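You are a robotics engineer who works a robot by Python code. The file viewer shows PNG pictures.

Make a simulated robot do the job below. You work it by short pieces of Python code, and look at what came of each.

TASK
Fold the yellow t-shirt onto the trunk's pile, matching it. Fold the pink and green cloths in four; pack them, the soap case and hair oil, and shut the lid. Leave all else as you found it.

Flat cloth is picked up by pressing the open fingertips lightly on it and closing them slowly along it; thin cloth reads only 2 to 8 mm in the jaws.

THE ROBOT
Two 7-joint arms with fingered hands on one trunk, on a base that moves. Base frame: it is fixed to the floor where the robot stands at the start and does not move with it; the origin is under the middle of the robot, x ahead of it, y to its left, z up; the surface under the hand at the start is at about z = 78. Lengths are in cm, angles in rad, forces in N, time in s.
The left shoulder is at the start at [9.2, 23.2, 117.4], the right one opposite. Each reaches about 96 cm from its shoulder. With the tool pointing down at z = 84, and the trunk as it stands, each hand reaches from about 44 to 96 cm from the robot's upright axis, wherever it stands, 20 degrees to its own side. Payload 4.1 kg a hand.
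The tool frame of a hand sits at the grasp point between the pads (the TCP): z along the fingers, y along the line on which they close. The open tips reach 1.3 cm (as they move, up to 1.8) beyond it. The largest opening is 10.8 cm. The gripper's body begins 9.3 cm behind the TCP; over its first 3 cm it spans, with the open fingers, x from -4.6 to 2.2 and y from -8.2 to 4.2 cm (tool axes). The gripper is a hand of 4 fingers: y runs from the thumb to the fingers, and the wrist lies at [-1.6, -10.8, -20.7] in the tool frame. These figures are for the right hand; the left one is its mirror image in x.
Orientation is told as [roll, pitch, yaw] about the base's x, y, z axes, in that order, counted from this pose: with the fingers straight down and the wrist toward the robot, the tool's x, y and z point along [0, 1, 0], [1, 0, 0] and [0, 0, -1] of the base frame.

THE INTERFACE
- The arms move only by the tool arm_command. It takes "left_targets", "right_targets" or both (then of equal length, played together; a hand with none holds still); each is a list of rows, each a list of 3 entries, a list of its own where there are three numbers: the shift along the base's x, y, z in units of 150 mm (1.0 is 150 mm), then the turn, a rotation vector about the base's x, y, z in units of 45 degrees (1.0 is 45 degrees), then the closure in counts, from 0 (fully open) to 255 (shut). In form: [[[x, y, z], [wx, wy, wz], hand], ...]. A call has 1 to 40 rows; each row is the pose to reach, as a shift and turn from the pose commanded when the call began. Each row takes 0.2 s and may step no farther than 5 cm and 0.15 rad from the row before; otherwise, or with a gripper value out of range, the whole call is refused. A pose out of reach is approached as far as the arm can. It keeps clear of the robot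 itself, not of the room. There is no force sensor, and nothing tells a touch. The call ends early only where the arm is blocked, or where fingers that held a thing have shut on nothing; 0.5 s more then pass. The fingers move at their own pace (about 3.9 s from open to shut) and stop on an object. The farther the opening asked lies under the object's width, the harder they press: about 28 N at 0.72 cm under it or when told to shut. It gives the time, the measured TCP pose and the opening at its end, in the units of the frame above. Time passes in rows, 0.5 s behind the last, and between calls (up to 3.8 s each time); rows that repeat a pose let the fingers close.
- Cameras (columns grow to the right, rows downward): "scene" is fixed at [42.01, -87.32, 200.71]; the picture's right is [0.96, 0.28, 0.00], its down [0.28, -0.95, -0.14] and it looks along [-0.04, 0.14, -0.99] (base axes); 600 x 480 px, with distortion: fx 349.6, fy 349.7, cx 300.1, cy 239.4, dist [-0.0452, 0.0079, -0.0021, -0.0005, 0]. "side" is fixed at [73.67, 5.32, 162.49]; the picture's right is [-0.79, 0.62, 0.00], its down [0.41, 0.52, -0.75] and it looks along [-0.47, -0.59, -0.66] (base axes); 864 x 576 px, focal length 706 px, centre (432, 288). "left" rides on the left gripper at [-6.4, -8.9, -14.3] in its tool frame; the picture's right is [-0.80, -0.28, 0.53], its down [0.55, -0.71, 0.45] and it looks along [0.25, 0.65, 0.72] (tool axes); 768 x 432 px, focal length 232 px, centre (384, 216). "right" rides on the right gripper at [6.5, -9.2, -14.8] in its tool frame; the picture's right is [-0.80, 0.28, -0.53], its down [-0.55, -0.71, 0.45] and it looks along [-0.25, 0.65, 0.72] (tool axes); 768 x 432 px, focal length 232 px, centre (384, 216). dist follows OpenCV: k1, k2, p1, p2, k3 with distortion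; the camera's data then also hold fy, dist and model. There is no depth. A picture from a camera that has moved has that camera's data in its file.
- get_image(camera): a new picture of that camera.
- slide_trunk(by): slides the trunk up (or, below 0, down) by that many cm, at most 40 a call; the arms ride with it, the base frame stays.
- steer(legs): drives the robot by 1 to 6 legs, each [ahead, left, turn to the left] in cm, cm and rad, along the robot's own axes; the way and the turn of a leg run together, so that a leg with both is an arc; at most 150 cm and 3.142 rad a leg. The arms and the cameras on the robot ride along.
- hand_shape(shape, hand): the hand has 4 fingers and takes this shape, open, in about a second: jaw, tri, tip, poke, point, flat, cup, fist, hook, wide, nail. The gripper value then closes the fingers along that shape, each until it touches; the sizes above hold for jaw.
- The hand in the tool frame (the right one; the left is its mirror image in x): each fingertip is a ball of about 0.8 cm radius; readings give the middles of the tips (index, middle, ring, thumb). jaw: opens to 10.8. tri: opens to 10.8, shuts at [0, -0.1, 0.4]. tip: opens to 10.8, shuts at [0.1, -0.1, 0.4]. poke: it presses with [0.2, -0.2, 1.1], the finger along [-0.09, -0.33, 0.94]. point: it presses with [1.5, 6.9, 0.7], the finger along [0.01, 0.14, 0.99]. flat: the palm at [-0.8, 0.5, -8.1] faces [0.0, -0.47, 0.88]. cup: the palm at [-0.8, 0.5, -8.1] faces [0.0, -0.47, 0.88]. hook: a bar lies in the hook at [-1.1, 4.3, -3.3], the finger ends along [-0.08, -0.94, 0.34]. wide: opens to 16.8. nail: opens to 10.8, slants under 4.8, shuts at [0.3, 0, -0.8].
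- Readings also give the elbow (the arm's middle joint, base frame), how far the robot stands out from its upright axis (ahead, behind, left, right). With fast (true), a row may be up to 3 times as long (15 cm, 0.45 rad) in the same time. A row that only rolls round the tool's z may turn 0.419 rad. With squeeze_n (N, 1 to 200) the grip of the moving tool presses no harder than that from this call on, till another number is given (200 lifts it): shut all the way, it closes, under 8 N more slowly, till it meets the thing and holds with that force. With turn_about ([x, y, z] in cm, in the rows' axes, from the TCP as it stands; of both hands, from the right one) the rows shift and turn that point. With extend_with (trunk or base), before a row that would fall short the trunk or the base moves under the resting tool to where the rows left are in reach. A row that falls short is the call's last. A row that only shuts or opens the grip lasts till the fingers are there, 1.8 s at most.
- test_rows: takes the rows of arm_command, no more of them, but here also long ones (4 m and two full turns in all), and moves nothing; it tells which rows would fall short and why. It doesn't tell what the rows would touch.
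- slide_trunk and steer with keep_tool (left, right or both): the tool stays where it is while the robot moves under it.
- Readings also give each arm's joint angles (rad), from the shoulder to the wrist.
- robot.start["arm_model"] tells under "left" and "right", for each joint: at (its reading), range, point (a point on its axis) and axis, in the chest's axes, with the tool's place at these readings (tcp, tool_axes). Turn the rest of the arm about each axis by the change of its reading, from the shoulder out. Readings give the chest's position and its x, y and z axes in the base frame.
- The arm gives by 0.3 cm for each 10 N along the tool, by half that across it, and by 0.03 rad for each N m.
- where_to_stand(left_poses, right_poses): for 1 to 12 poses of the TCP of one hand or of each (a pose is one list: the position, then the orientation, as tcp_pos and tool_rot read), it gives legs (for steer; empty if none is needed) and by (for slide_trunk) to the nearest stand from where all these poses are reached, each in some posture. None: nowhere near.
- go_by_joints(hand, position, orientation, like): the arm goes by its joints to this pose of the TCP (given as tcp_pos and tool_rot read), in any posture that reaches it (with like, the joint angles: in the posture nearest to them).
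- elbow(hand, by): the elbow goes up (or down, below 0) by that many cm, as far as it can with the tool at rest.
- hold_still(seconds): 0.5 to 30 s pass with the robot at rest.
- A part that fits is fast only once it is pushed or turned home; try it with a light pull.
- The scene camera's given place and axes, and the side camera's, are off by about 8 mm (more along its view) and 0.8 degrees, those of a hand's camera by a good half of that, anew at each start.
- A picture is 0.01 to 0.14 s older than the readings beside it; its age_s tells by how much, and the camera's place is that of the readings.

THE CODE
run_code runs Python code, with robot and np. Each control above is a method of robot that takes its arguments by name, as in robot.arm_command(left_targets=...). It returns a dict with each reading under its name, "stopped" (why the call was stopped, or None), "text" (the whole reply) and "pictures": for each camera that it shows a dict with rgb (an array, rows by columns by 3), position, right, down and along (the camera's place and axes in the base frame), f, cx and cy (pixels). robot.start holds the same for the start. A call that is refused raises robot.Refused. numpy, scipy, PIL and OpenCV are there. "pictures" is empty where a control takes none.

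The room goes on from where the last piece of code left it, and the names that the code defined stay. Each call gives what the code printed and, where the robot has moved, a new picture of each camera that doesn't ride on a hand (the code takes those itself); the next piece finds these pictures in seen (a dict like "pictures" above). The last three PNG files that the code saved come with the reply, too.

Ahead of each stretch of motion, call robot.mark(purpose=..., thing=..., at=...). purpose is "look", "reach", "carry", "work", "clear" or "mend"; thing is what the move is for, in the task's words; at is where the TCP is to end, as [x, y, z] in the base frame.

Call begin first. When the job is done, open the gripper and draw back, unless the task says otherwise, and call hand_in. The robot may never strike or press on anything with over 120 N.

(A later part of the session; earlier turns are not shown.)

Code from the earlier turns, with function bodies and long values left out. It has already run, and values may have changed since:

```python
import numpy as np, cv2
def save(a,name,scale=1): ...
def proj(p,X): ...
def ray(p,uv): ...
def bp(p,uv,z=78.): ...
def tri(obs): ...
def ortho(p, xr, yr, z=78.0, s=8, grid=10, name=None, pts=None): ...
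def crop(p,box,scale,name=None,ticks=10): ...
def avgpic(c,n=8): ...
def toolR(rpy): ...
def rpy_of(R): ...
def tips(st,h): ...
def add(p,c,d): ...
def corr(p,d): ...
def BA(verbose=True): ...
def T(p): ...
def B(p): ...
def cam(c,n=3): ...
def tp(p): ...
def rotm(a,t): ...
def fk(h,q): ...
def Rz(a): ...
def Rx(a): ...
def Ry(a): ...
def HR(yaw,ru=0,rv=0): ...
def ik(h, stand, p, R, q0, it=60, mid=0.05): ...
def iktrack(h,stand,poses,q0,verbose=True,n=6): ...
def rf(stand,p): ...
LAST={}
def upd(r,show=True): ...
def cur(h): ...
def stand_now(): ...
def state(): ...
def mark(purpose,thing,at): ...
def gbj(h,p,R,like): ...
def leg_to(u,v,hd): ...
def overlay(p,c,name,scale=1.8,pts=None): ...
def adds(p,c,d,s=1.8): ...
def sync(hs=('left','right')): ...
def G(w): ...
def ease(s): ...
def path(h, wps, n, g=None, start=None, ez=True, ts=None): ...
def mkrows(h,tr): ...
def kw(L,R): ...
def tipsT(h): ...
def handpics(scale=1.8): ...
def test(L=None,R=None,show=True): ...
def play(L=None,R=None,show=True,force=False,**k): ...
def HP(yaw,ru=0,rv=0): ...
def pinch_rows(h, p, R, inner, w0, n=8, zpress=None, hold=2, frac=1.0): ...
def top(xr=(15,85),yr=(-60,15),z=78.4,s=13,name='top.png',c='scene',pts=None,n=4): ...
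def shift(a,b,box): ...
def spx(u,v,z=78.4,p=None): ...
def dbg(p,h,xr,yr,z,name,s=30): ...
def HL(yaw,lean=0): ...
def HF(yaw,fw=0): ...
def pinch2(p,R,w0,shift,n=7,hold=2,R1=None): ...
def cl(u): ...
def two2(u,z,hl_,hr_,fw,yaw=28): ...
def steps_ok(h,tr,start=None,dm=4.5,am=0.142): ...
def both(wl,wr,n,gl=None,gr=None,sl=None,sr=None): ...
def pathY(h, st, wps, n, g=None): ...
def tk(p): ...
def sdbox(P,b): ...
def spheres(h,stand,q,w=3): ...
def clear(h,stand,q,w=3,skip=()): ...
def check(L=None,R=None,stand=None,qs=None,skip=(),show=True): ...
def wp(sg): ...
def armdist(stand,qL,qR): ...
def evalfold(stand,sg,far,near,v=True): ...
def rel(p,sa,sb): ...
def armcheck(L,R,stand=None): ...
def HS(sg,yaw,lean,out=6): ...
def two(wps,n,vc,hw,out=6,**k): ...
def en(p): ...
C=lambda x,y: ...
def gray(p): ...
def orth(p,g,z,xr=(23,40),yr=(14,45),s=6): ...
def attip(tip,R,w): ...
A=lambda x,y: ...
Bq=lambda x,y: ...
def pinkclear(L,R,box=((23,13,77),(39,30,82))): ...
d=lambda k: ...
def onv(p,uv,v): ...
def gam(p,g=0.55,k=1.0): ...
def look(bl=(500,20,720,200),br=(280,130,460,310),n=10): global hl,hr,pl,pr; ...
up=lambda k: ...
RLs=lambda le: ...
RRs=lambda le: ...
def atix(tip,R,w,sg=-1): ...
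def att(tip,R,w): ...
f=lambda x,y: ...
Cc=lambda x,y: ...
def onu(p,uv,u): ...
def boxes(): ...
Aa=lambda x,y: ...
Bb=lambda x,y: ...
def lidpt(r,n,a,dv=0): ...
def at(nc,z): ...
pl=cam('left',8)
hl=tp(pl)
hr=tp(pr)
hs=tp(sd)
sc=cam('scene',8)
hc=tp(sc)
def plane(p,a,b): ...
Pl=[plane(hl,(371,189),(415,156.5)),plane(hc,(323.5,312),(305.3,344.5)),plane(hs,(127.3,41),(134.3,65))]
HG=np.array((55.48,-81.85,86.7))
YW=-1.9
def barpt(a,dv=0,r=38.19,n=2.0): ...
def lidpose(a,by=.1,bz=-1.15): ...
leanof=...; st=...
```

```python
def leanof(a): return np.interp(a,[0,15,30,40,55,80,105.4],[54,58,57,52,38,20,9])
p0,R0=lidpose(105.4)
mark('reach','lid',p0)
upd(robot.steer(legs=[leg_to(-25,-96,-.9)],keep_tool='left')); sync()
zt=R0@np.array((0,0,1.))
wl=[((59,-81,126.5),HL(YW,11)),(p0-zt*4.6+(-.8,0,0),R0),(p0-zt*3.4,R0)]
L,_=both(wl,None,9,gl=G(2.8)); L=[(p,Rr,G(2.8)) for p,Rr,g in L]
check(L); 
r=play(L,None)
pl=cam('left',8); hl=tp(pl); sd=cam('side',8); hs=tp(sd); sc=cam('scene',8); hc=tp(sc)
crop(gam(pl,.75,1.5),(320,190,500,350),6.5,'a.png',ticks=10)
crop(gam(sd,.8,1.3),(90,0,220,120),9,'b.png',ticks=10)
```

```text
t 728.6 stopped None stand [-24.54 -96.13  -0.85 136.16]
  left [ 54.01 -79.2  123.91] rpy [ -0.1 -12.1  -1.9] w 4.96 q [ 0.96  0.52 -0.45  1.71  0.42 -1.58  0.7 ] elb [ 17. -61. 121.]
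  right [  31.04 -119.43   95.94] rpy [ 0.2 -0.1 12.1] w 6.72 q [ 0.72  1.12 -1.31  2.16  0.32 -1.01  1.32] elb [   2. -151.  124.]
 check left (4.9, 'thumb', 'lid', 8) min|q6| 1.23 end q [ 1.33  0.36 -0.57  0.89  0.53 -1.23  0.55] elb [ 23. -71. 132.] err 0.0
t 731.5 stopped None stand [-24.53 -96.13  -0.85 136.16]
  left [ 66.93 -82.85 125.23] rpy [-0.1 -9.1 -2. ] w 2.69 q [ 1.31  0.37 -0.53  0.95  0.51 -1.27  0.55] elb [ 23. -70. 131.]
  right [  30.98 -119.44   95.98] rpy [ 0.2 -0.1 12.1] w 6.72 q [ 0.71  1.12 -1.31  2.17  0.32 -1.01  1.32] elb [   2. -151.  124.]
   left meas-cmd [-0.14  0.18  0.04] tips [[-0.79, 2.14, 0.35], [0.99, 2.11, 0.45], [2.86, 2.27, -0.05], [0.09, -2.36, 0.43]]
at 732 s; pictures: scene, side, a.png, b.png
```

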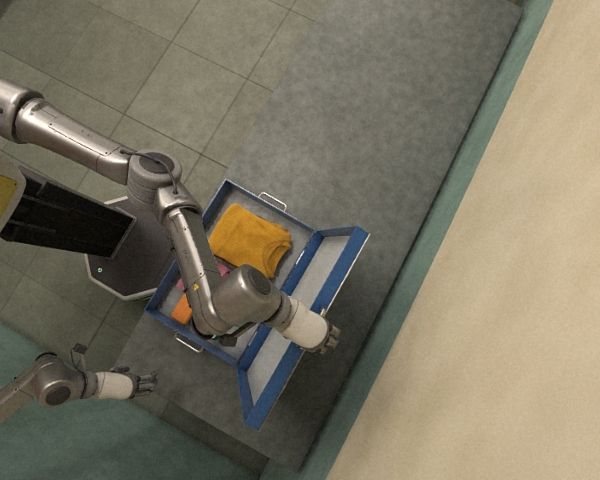

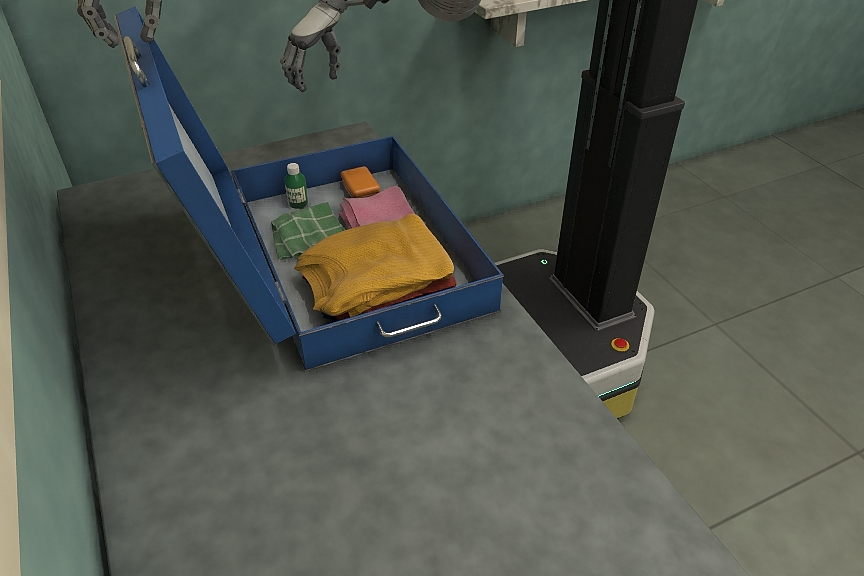

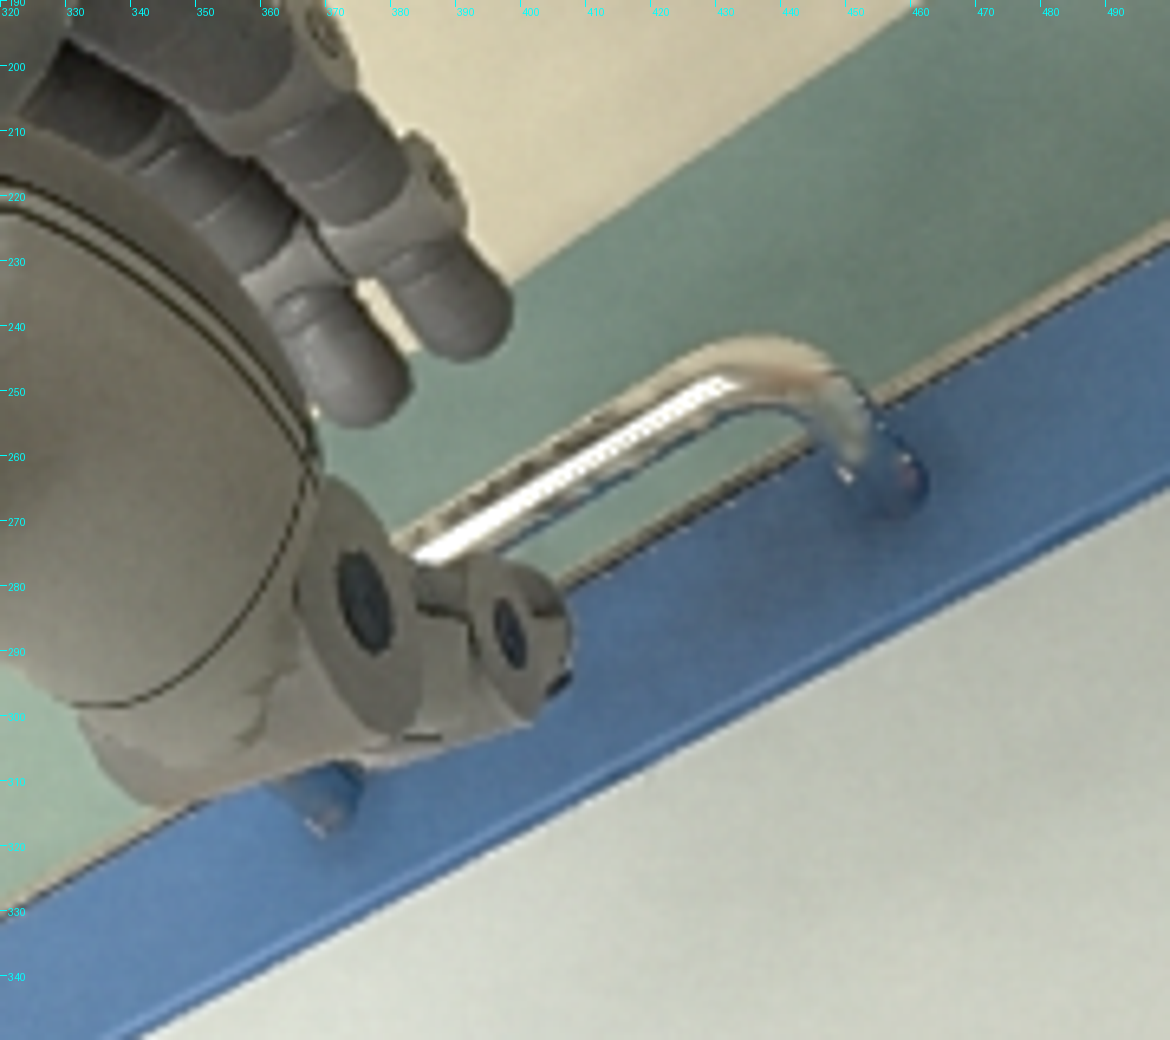

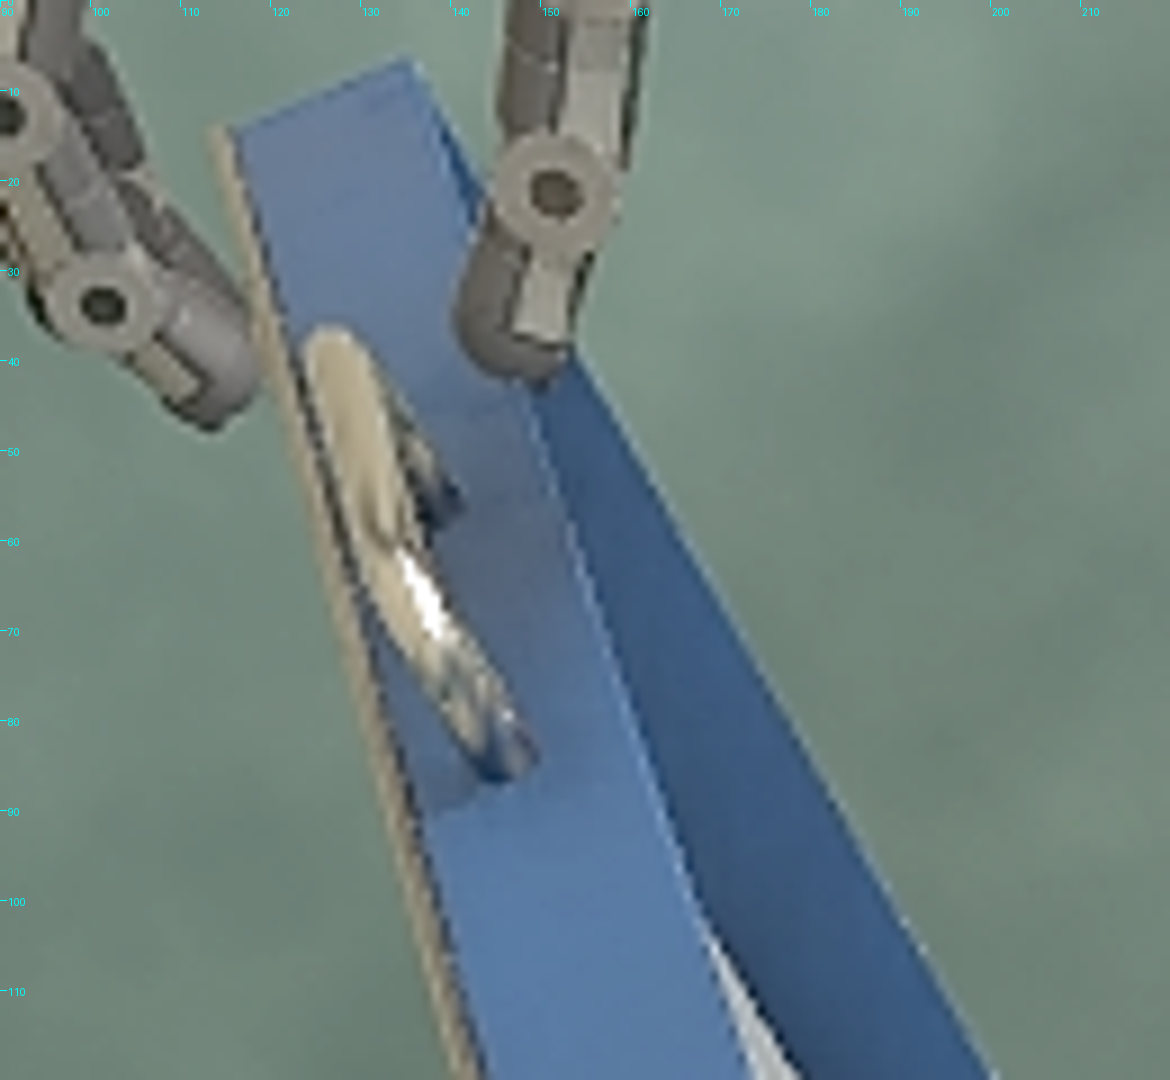

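```python
p,Rr=cur('left')
print('feet pred',proj(hl,np.array([[66.44,-87.15,120.26],[66.89,-77.09,120.25]])).round(1),'seen (457.5,264) (369,313)')
print('bar pred',proj(hl,np.array([barpt(105.4,dv) for dv in(-3,-1.5,0,1)])).round(1))
t=np.array(LAST['left_fingertips']); print('tips in side',proj(hs,p+t@Rr.T).round(1),'tips in left',proj(hl,p+t@Rr.T).round(1))
Pl=[plane(hl,(385,275.5),(428,250)),plane(hs,(127.3,41),(134.3,65))]
for v in(-82.2,):
    A_=np.array([n[[0,2]] for n,d_ in Pl]); b_=np.array([d_-n[1]*v for n,d_ in Pl]); x=np.linalg.solve(A_,b_); print(x, Rr.T@(np.array((x[0],v,x[1]))-p))
print(tri([(hl,(457.5,264)),(hs,(139,56))]),tri([(hl,(369,313)),(hs,(145.8,84))]))
```

```text
feet pred [[458.2 264.2]
 [370.5 312.7]] seen (457.5,264) (369,313)
bar pred [[422.6 253.6]
 [408.6 262.1]
 [395.  270.3]
 [386.2 275.6]]
tips in side [[112.2  33.3]
 [113.7  38.8]
 [113.1  40.2]
 [148.2  36.2]] tips in left [[390.2 238. ]
 [375.1 248.9]
 [355.7 256. ]
 [399.  289. ]]
[ 67.5  123.13] [0.67 0.22 2.16]
(array([ 66.44, -87.1 , 120.26]), [0.04915915027704917, 0.04915915027705708]) (array([ 66.91, -76.95, 120.31]), [0.0046071413279126965, 0.004607141327891384])
at 732 s; pictures: none, as the robot has not moved
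```

```python
sd0=sd; pr0=cam('right',6)
off=np.array((.1,-.1,0))
L=[(p0+off-zt*d_,R0,G(w)) for d_,w in[(2.6,2.7),(1.7,2.5),(.9,2.3),(.5,1.9),(.3,1.4),(.2,.8),(.15,.3)]]+[(p0+off-zt*.15,R0,255)]
mark('reach','lid',p0)
r=play(L,None,squeeze_n=20)
def lp(a,extra=0):
    p_,R_=lidpose(a); return p_+off*np.clip((a-80)/25,0,1)-R_@np.array((0,0,.15*np.clip((a-80)/25,0,1)+extra)),R_
mark('work','lid',lp(0)[0])
L=[lp(a)+(255,) for a in(104.8,103.8,102.5,101)]
r=play(L,None)
pl=cam('left',6); hl=tp(pl); sd=cam('side',6); hs=tp(sd); pr=cam('right',6); hr=tp(pr)
crop(gam(pl,.75,1.5),(320,170,500,330),6.5,'a.png',ticks=10)
crop(gam(sd,.8,1.3),(90,0,220,120),9,'b.png',ticks=10)
def shift(a,b,box):
    x0,y0,x1,y1=box; f_=lambda q:cv2.cvtColor(np.ascontiguousarray(q['rgb'][y0:y1,x0:x1]).astype(np.uint8),cv2.COLOR_RGB2GRAY).astype(np.float32)
    return np.round(cv2.phaseCorrelate(f_(a),f_(b),cv2.createHanningWindow((x1-x0,y1-y0),cv2.CV_32F))[0],2)
print('trunk shift px',shift(sd0,sd,(360,280,460,360)),shift(sd0,sd,(270,140,400,215)))
```

```text
t 734.6 stopped None stand [-24.53 -96.13  -0.85 136.15]
  left [ 67.41 -82.96 121.91] rpy [-0.1 -9.  -2. ] w 0.0 q [ 1.28  0.35 -0.55  0.92  0.49 -1.21  0.55] elb [ 22. -71. 129.]
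  right [  30.91 -119.41   96.01] rpy [ 0.2 -0.2 12.1] w 6.72 q [ 0.71  1.12 -1.31  2.17  0.32 -1.01  1.32] elb [   2. -151.  124.]
   left meas-cmd [-0.26  0.19 -0.07] tips [[-0.73, 0.42, 0.27], [1.05, 0.27, 0.2], [2.79, 0.34, 0.07], [-0.14, -0.48, 0.26]]
t 735.9 stopped None stand [-24.53 -96.13  -0.85 136.16]
  left [ 64.77 -82.84 122.61] rpy [ -0.1 -10.8  -2.2] w 0.0 q [ 1.18  0.39 -0.52  1.15  0.43 -1.31  0.61] elb [ 21. -68. 127.]
  right [  31.   -119.42   95.97] rpy [ 0.2 -0.1 12.1] w 6.72 q [ 0.71  1.12 -1.31  2.17  0.32 -1.01  1.32] elb [   2. -151.  124.]
   left meas-cmd [-0.11  0.2  -0.17] tips [[-0.78, 0.48, 0.35], [1.05, 0.27, 0.2], [2.78, 0.21, -0.02], [-0.21, -0.39, 0.18]]
trunk shift px [-0.04  0.  ] [0.48 0.43]
at 736 s; pictures: scene, side, a.png, b.png
```

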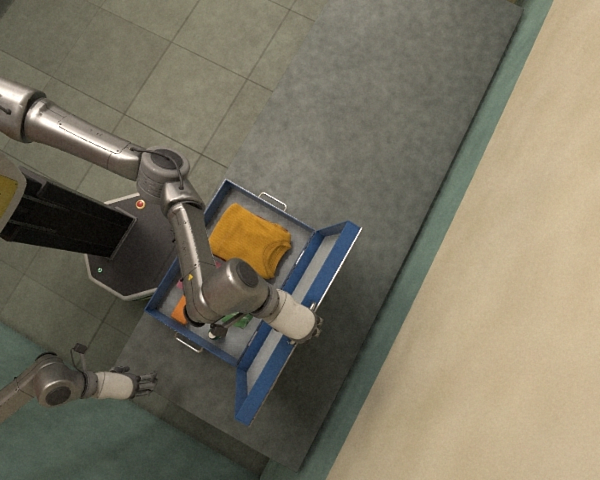

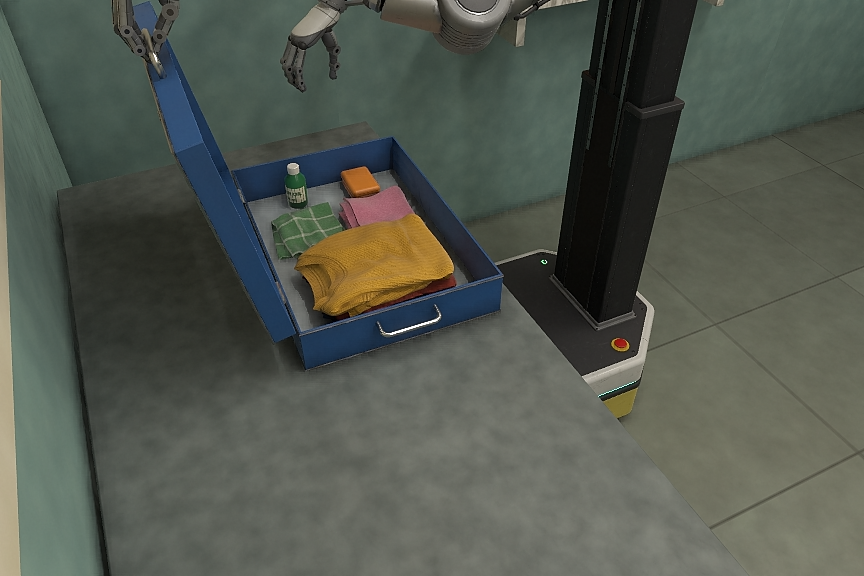

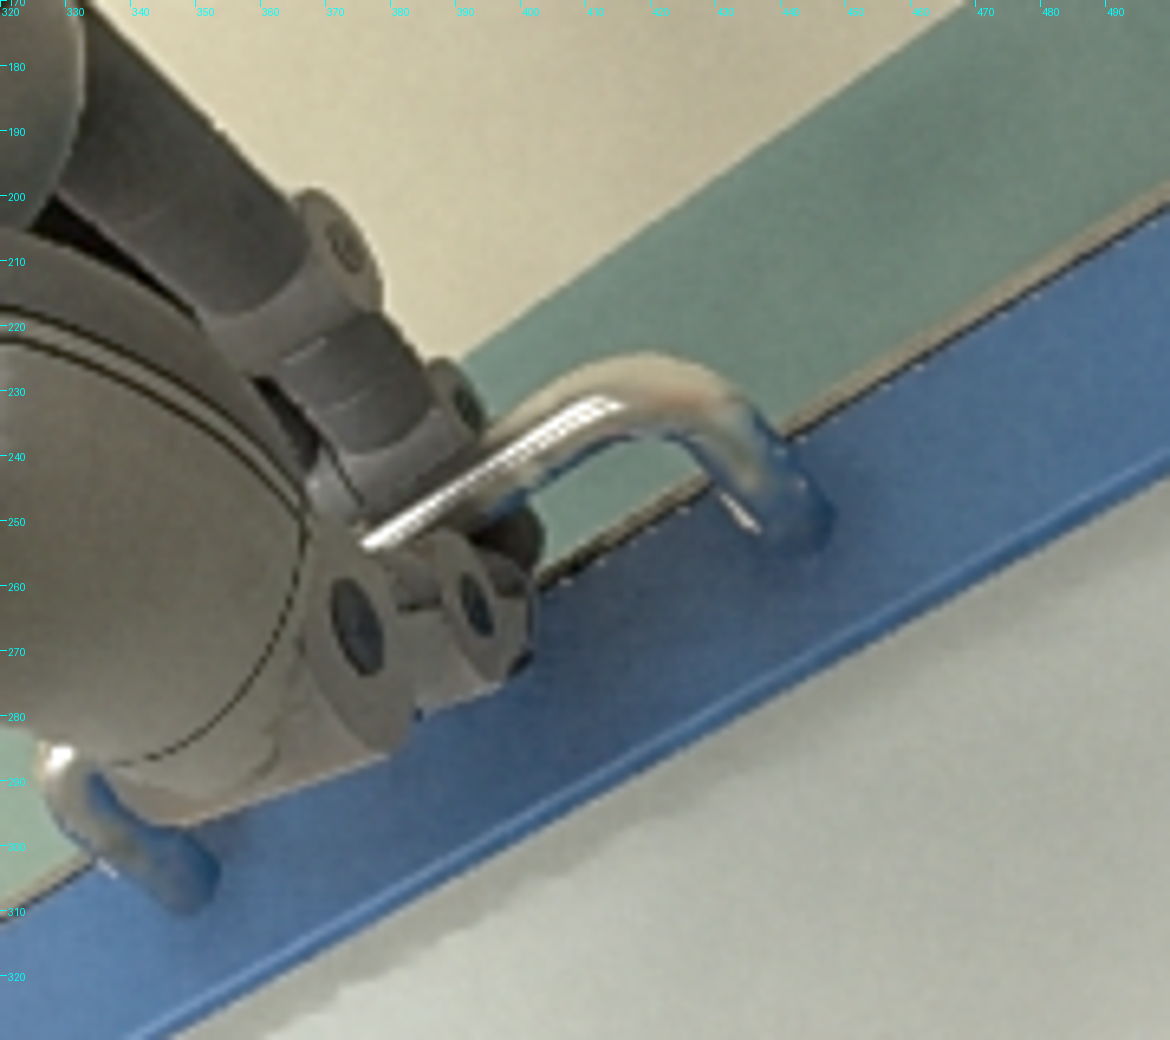

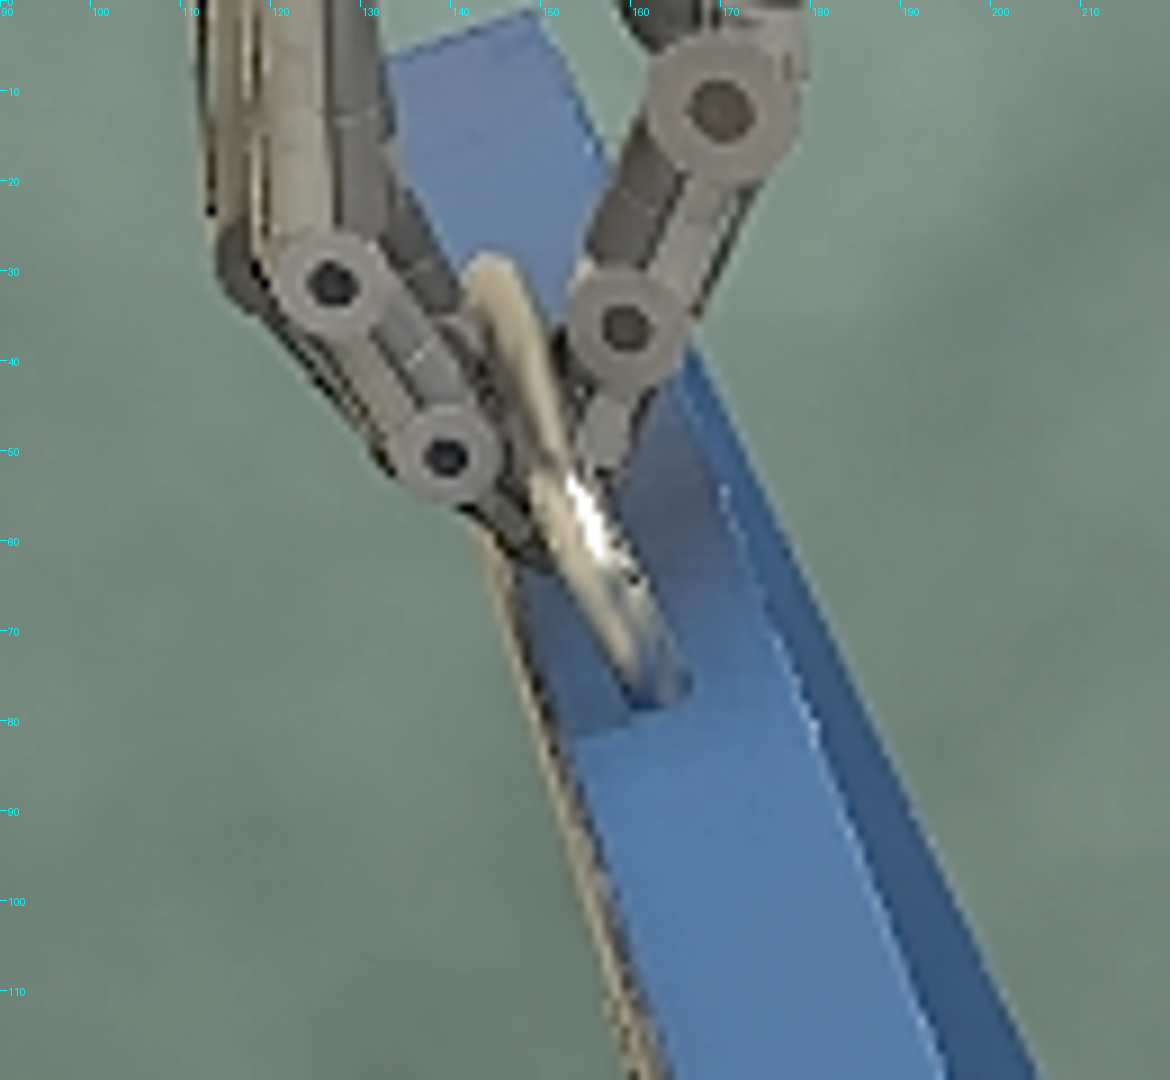

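```python
def lq(a):
    p_,R_=lidpose(a,by=.05,bz=-1.32); return p_+off*np.clip((a-60)/45,0,1),R_
n=31; s=np.linspace(0,1,n+1)[1:]
# smooth ramp in and out, steady in the middle
vel=np.minimum(1,np.minimum((np.arange(n)+1)/4,(n-np.arange(n))/7)); ang=101-(101-4)*np.cumsum(vel)/vel.sum()
L=[lq(a)+(255,) for a in ang]; print(ang.round(1))
print(steps_ok('left',L,None)); check(L,skip=('lid',)); armcheck(L,None)
if test(L,None):
    r=play(L,None)
    pl=cam('left',6); hl=tp(pl); sd=cam('side',6); hs=tp(sd); pr=cam('right',6); hr=tp(pr)
    crop(gam(pl,.75,1.5),(280,120,640,400),3.4,'a.png',ticks=20)
    crop(gam(sd,.8,1.3),(270,100,560,390),4,'b.png',ticks=20)
    crop(gam(pr,.75,1.6),(0,0,440,330),3,'c.png',ticks=20)
    print('trunk shift px',shift(sd0,sd,(360,300,460,360)))
```

```text
[100.1  98.3  95.5  91.8  88.2  84.5  80.9  77.2  73.5  69.9  66.2  62.6  58.9  55.2  51.6  47.9  44.3  40.6  36.9  33.3  29.6  26.   22.3  18.6  15.   11.8
   9.2   7.1   5.6   4.5   4. ]
True
 check left (4.6, 'thumb', 'front', 30) min|q6| 0.82 end q [-0.23  0.58 -0.87  1.77 -1.75 -0.91  2.1 ] elb [-24. -54. 103.] err 0.0
 arms (24.1, 'cam', 'cam', 16)
TEST: every row is in reach
t 742.6 stopped None stand [-24.53 -96.13  -0.85 136.14]
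  left [ 18.4  -81.22  90.6 ] rpy [  0.5 -55.   -2.4] w 0.0 q [-0.22  0.59 -0.9   1.78 -1.73 -0.94  2.09] elb [-24. -53. 103.]
  right [  30.99 -119.37   95.97] rpy [ 0.2 -0.1 12.1] w 6.72 q [ 0.72  1.11 -1.31  2.16  0.33 -1.01  1.31] elb [   3. -151.  124.]
   left meas-cmd [-0.17  0.2   0.04] tips [[-0.59, 0.53, 0.36], [1.05, 0.27, 0.2], [2.84, 0.06, -0.05], [-0.21, -0.39, 0.18]]
trunk shift px [-0.03  0.15]
at 743 s; pictures: scene, side, a.png, b.png, c.png
```

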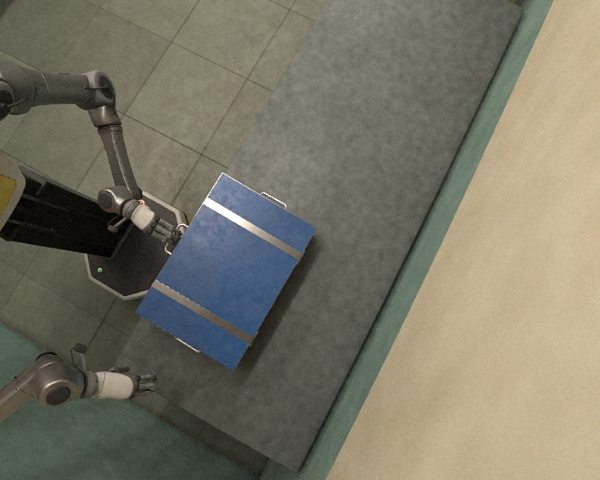

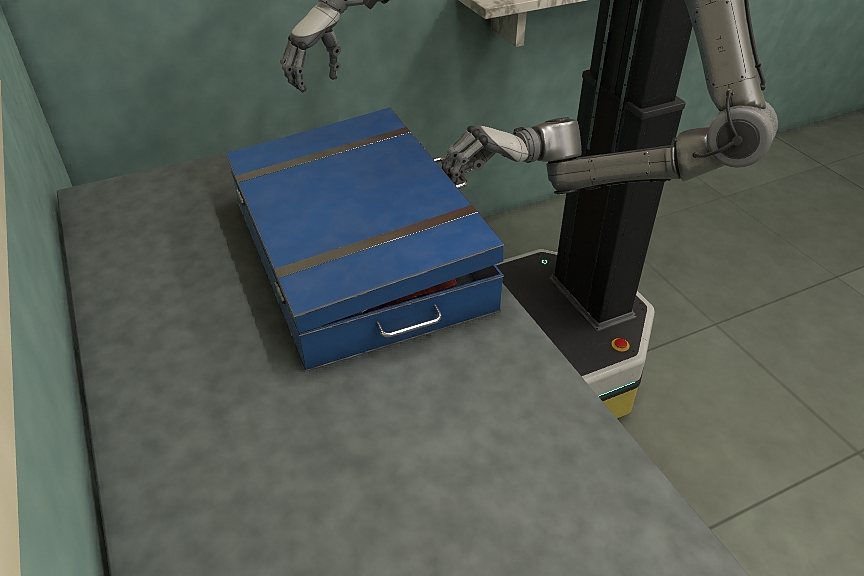

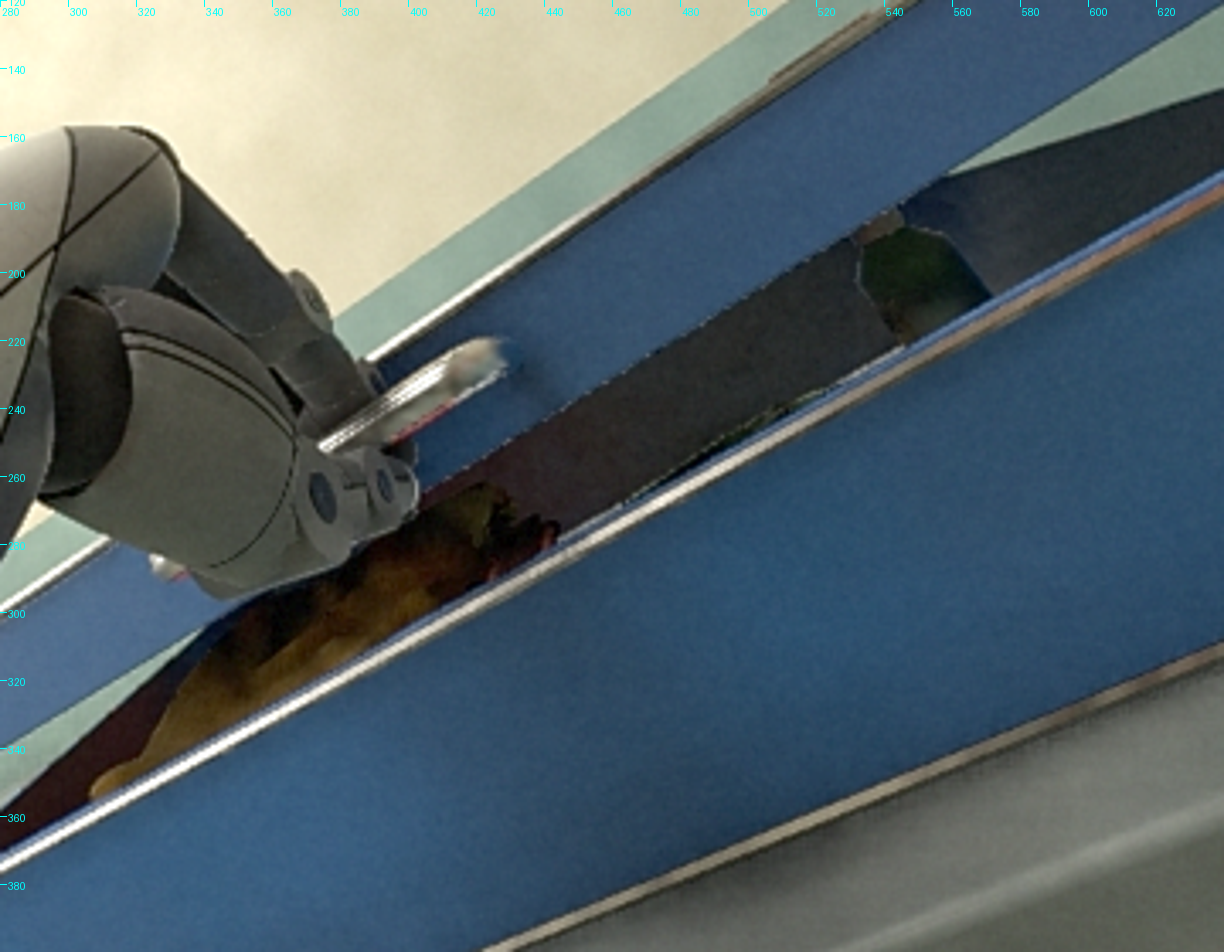

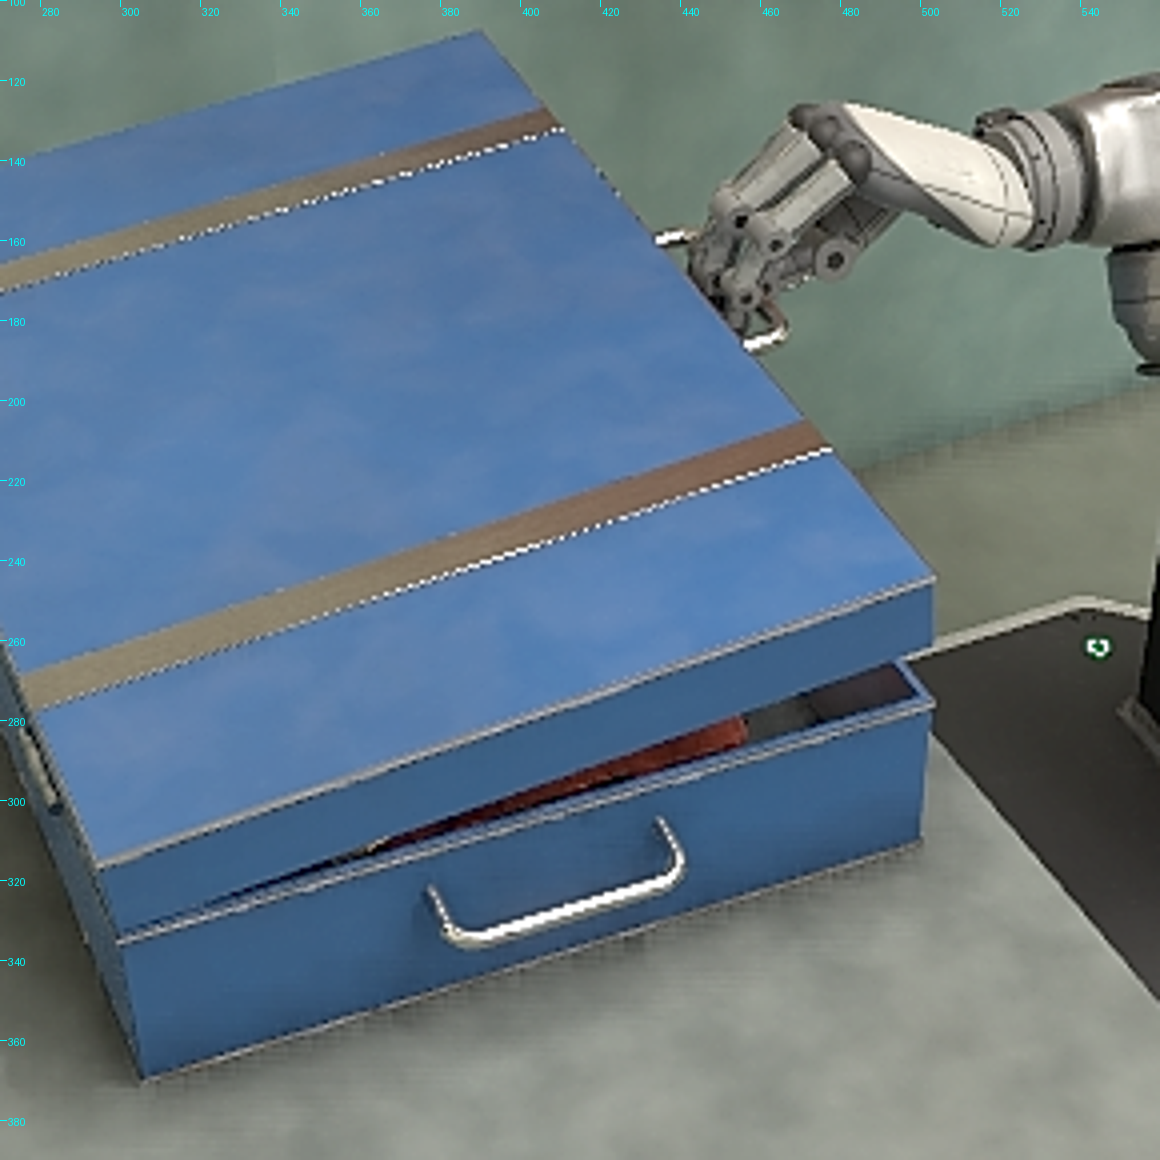

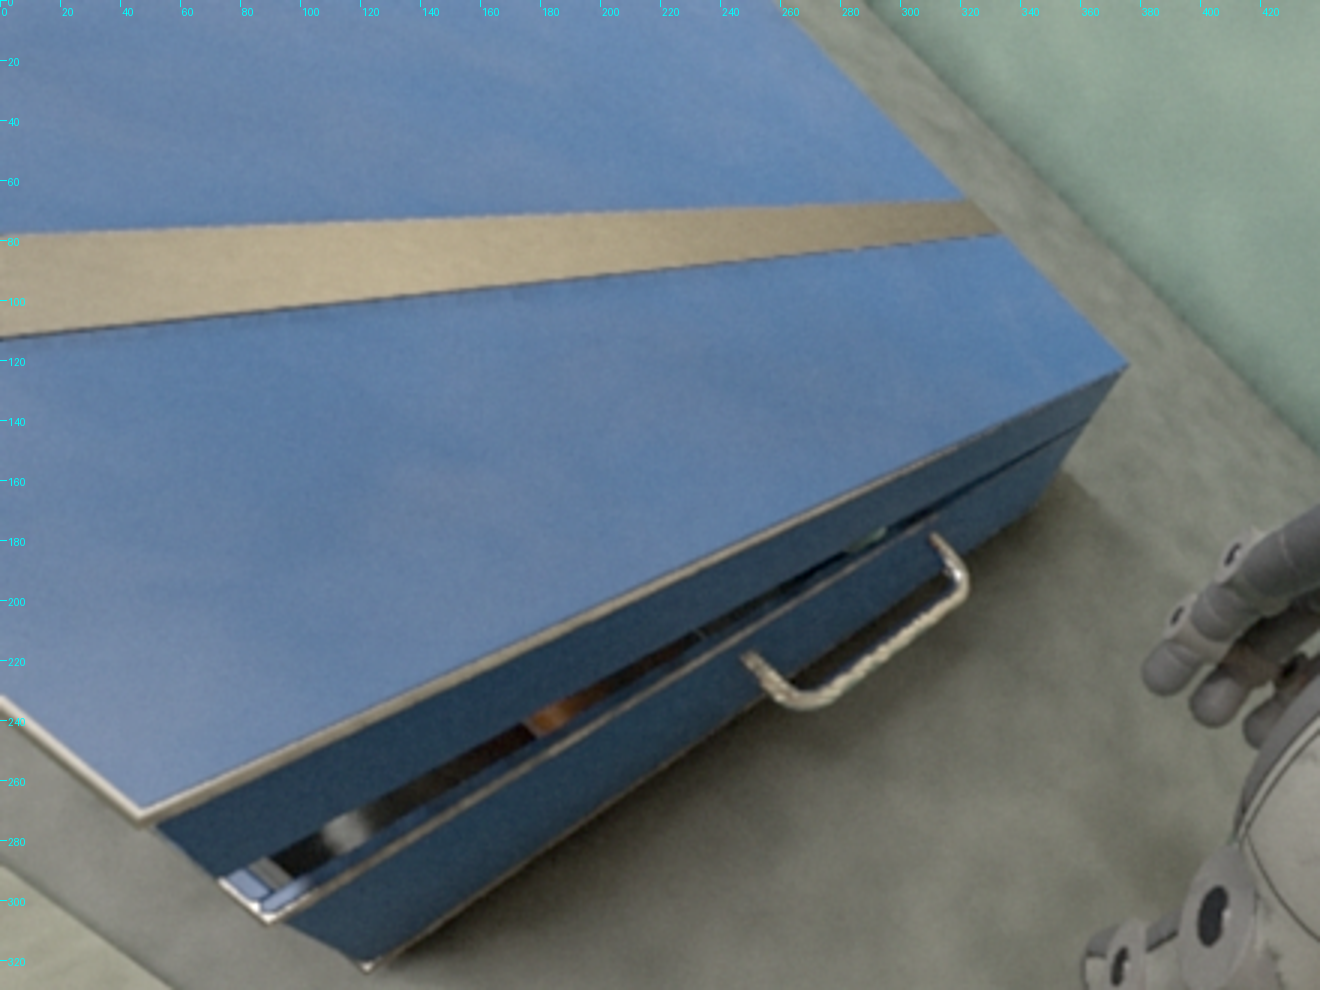

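```python
crop(gam(sd,.8,1.3),(470,230,520,290),16,'a.png',ticks=5)
for nm,uv in[('lid top',(503,244)),('lid bottom',(502.5,260.7)),('rim',(502.5,274.7)),('floor',(500,310))]: print(nm,onv(hs,uv,-55.1).round(2))
for nm,a,b in[('lid bottom',(500,203.5),(0,0)),('rim top',(500,241.5),(0,0)),('lid top',(500,154.5),(0,0))]: print(nm,onu(hl,a,20.35).round(2))
```

```text
lid top [ 21.83 -55.1   93.14]
lid bottom [ 21.67 -55.1   89.63]
rim [ 21.45 -55.1   86.55]
floor [ 21.36 -55.1   78.45]
lid bottom [ 20.35 -91.21  89.58]
rim top [ 20.35 -89.52  87.01]
lid top [ 20.35 -93.38  92.88]
at 743 s; pictures: a.png
```

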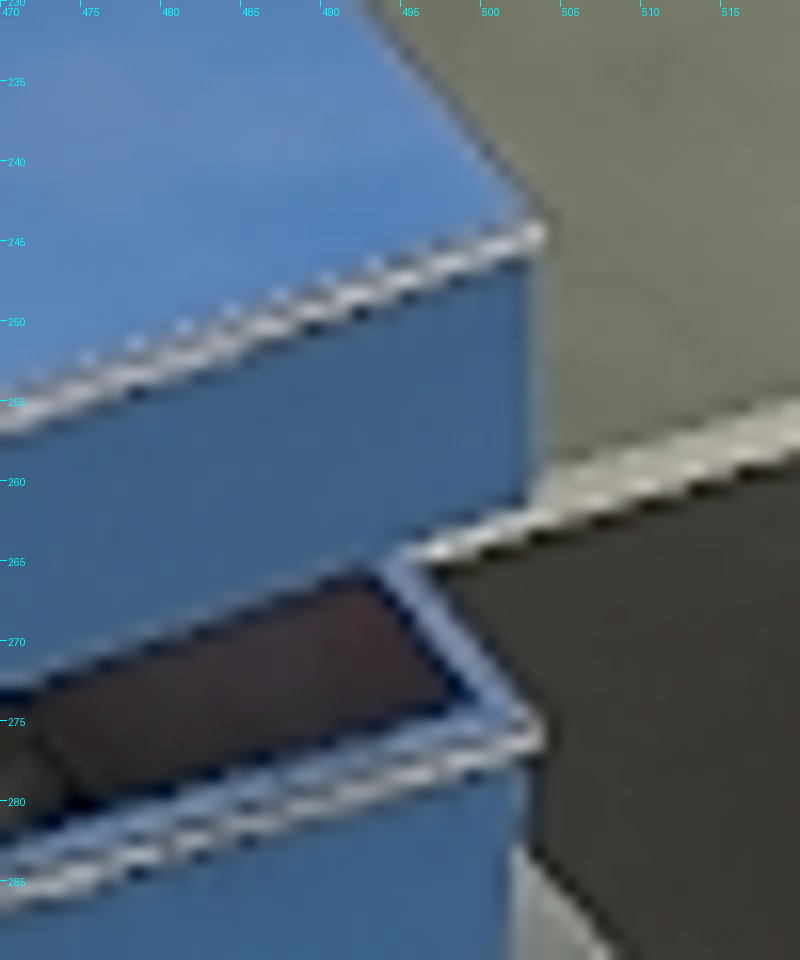

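```python
L=[lq(a)+(255,) for a in(3.2,2.1,1.1,.3,-.3,-.7,-.9)]
r=play(L,None)
pl=cam('left',6); hl=tp(pl); sd=cam('side',6); hs=tp(sd); pr=cam('right',6); hr=tp(pr)
crop(gam(pl,.75,1.5),(280,120,640,400),3.4,'a.png',ticks=20)
crop(gam(sd,.8,1.3),(270,130,560,390),4,'b.png',ticks=20)
crop(gam(pr,.75,1.6),(0,100,440,340),3,'c.png',ticks=20)
```

```text
t 744.5 stopped None stand [-24.53 -96.13  -0.85 136.15]
  left [ 18.12 -81.16  87.43] rpy [ -0.2 -54.1  -1.8] w 0.0 q [-0.2   0.58 -0.92  1.68 -1.77 -0.96  2.17] elb [-23. -54. 103.]
  right [  30.98 -119.41   95.97] rpy [ 0.2 -0.1 12.1] w 6.72 q [ 0.72  1.11 -1.31  2.16  0.33 -1.01  1.31] elb [   3. -151.  124.]
   left meas-cmd [-0.18  0.25  0.15] tips [[-0.59, 0.53, 0.36], [1.05, 0.27, 0.2], [2.84, 0.06, -0.05], [-0.24, -0.28, 0.32]]
at 744 s; pictures: scene, side, a.png, b.png, c.png
```

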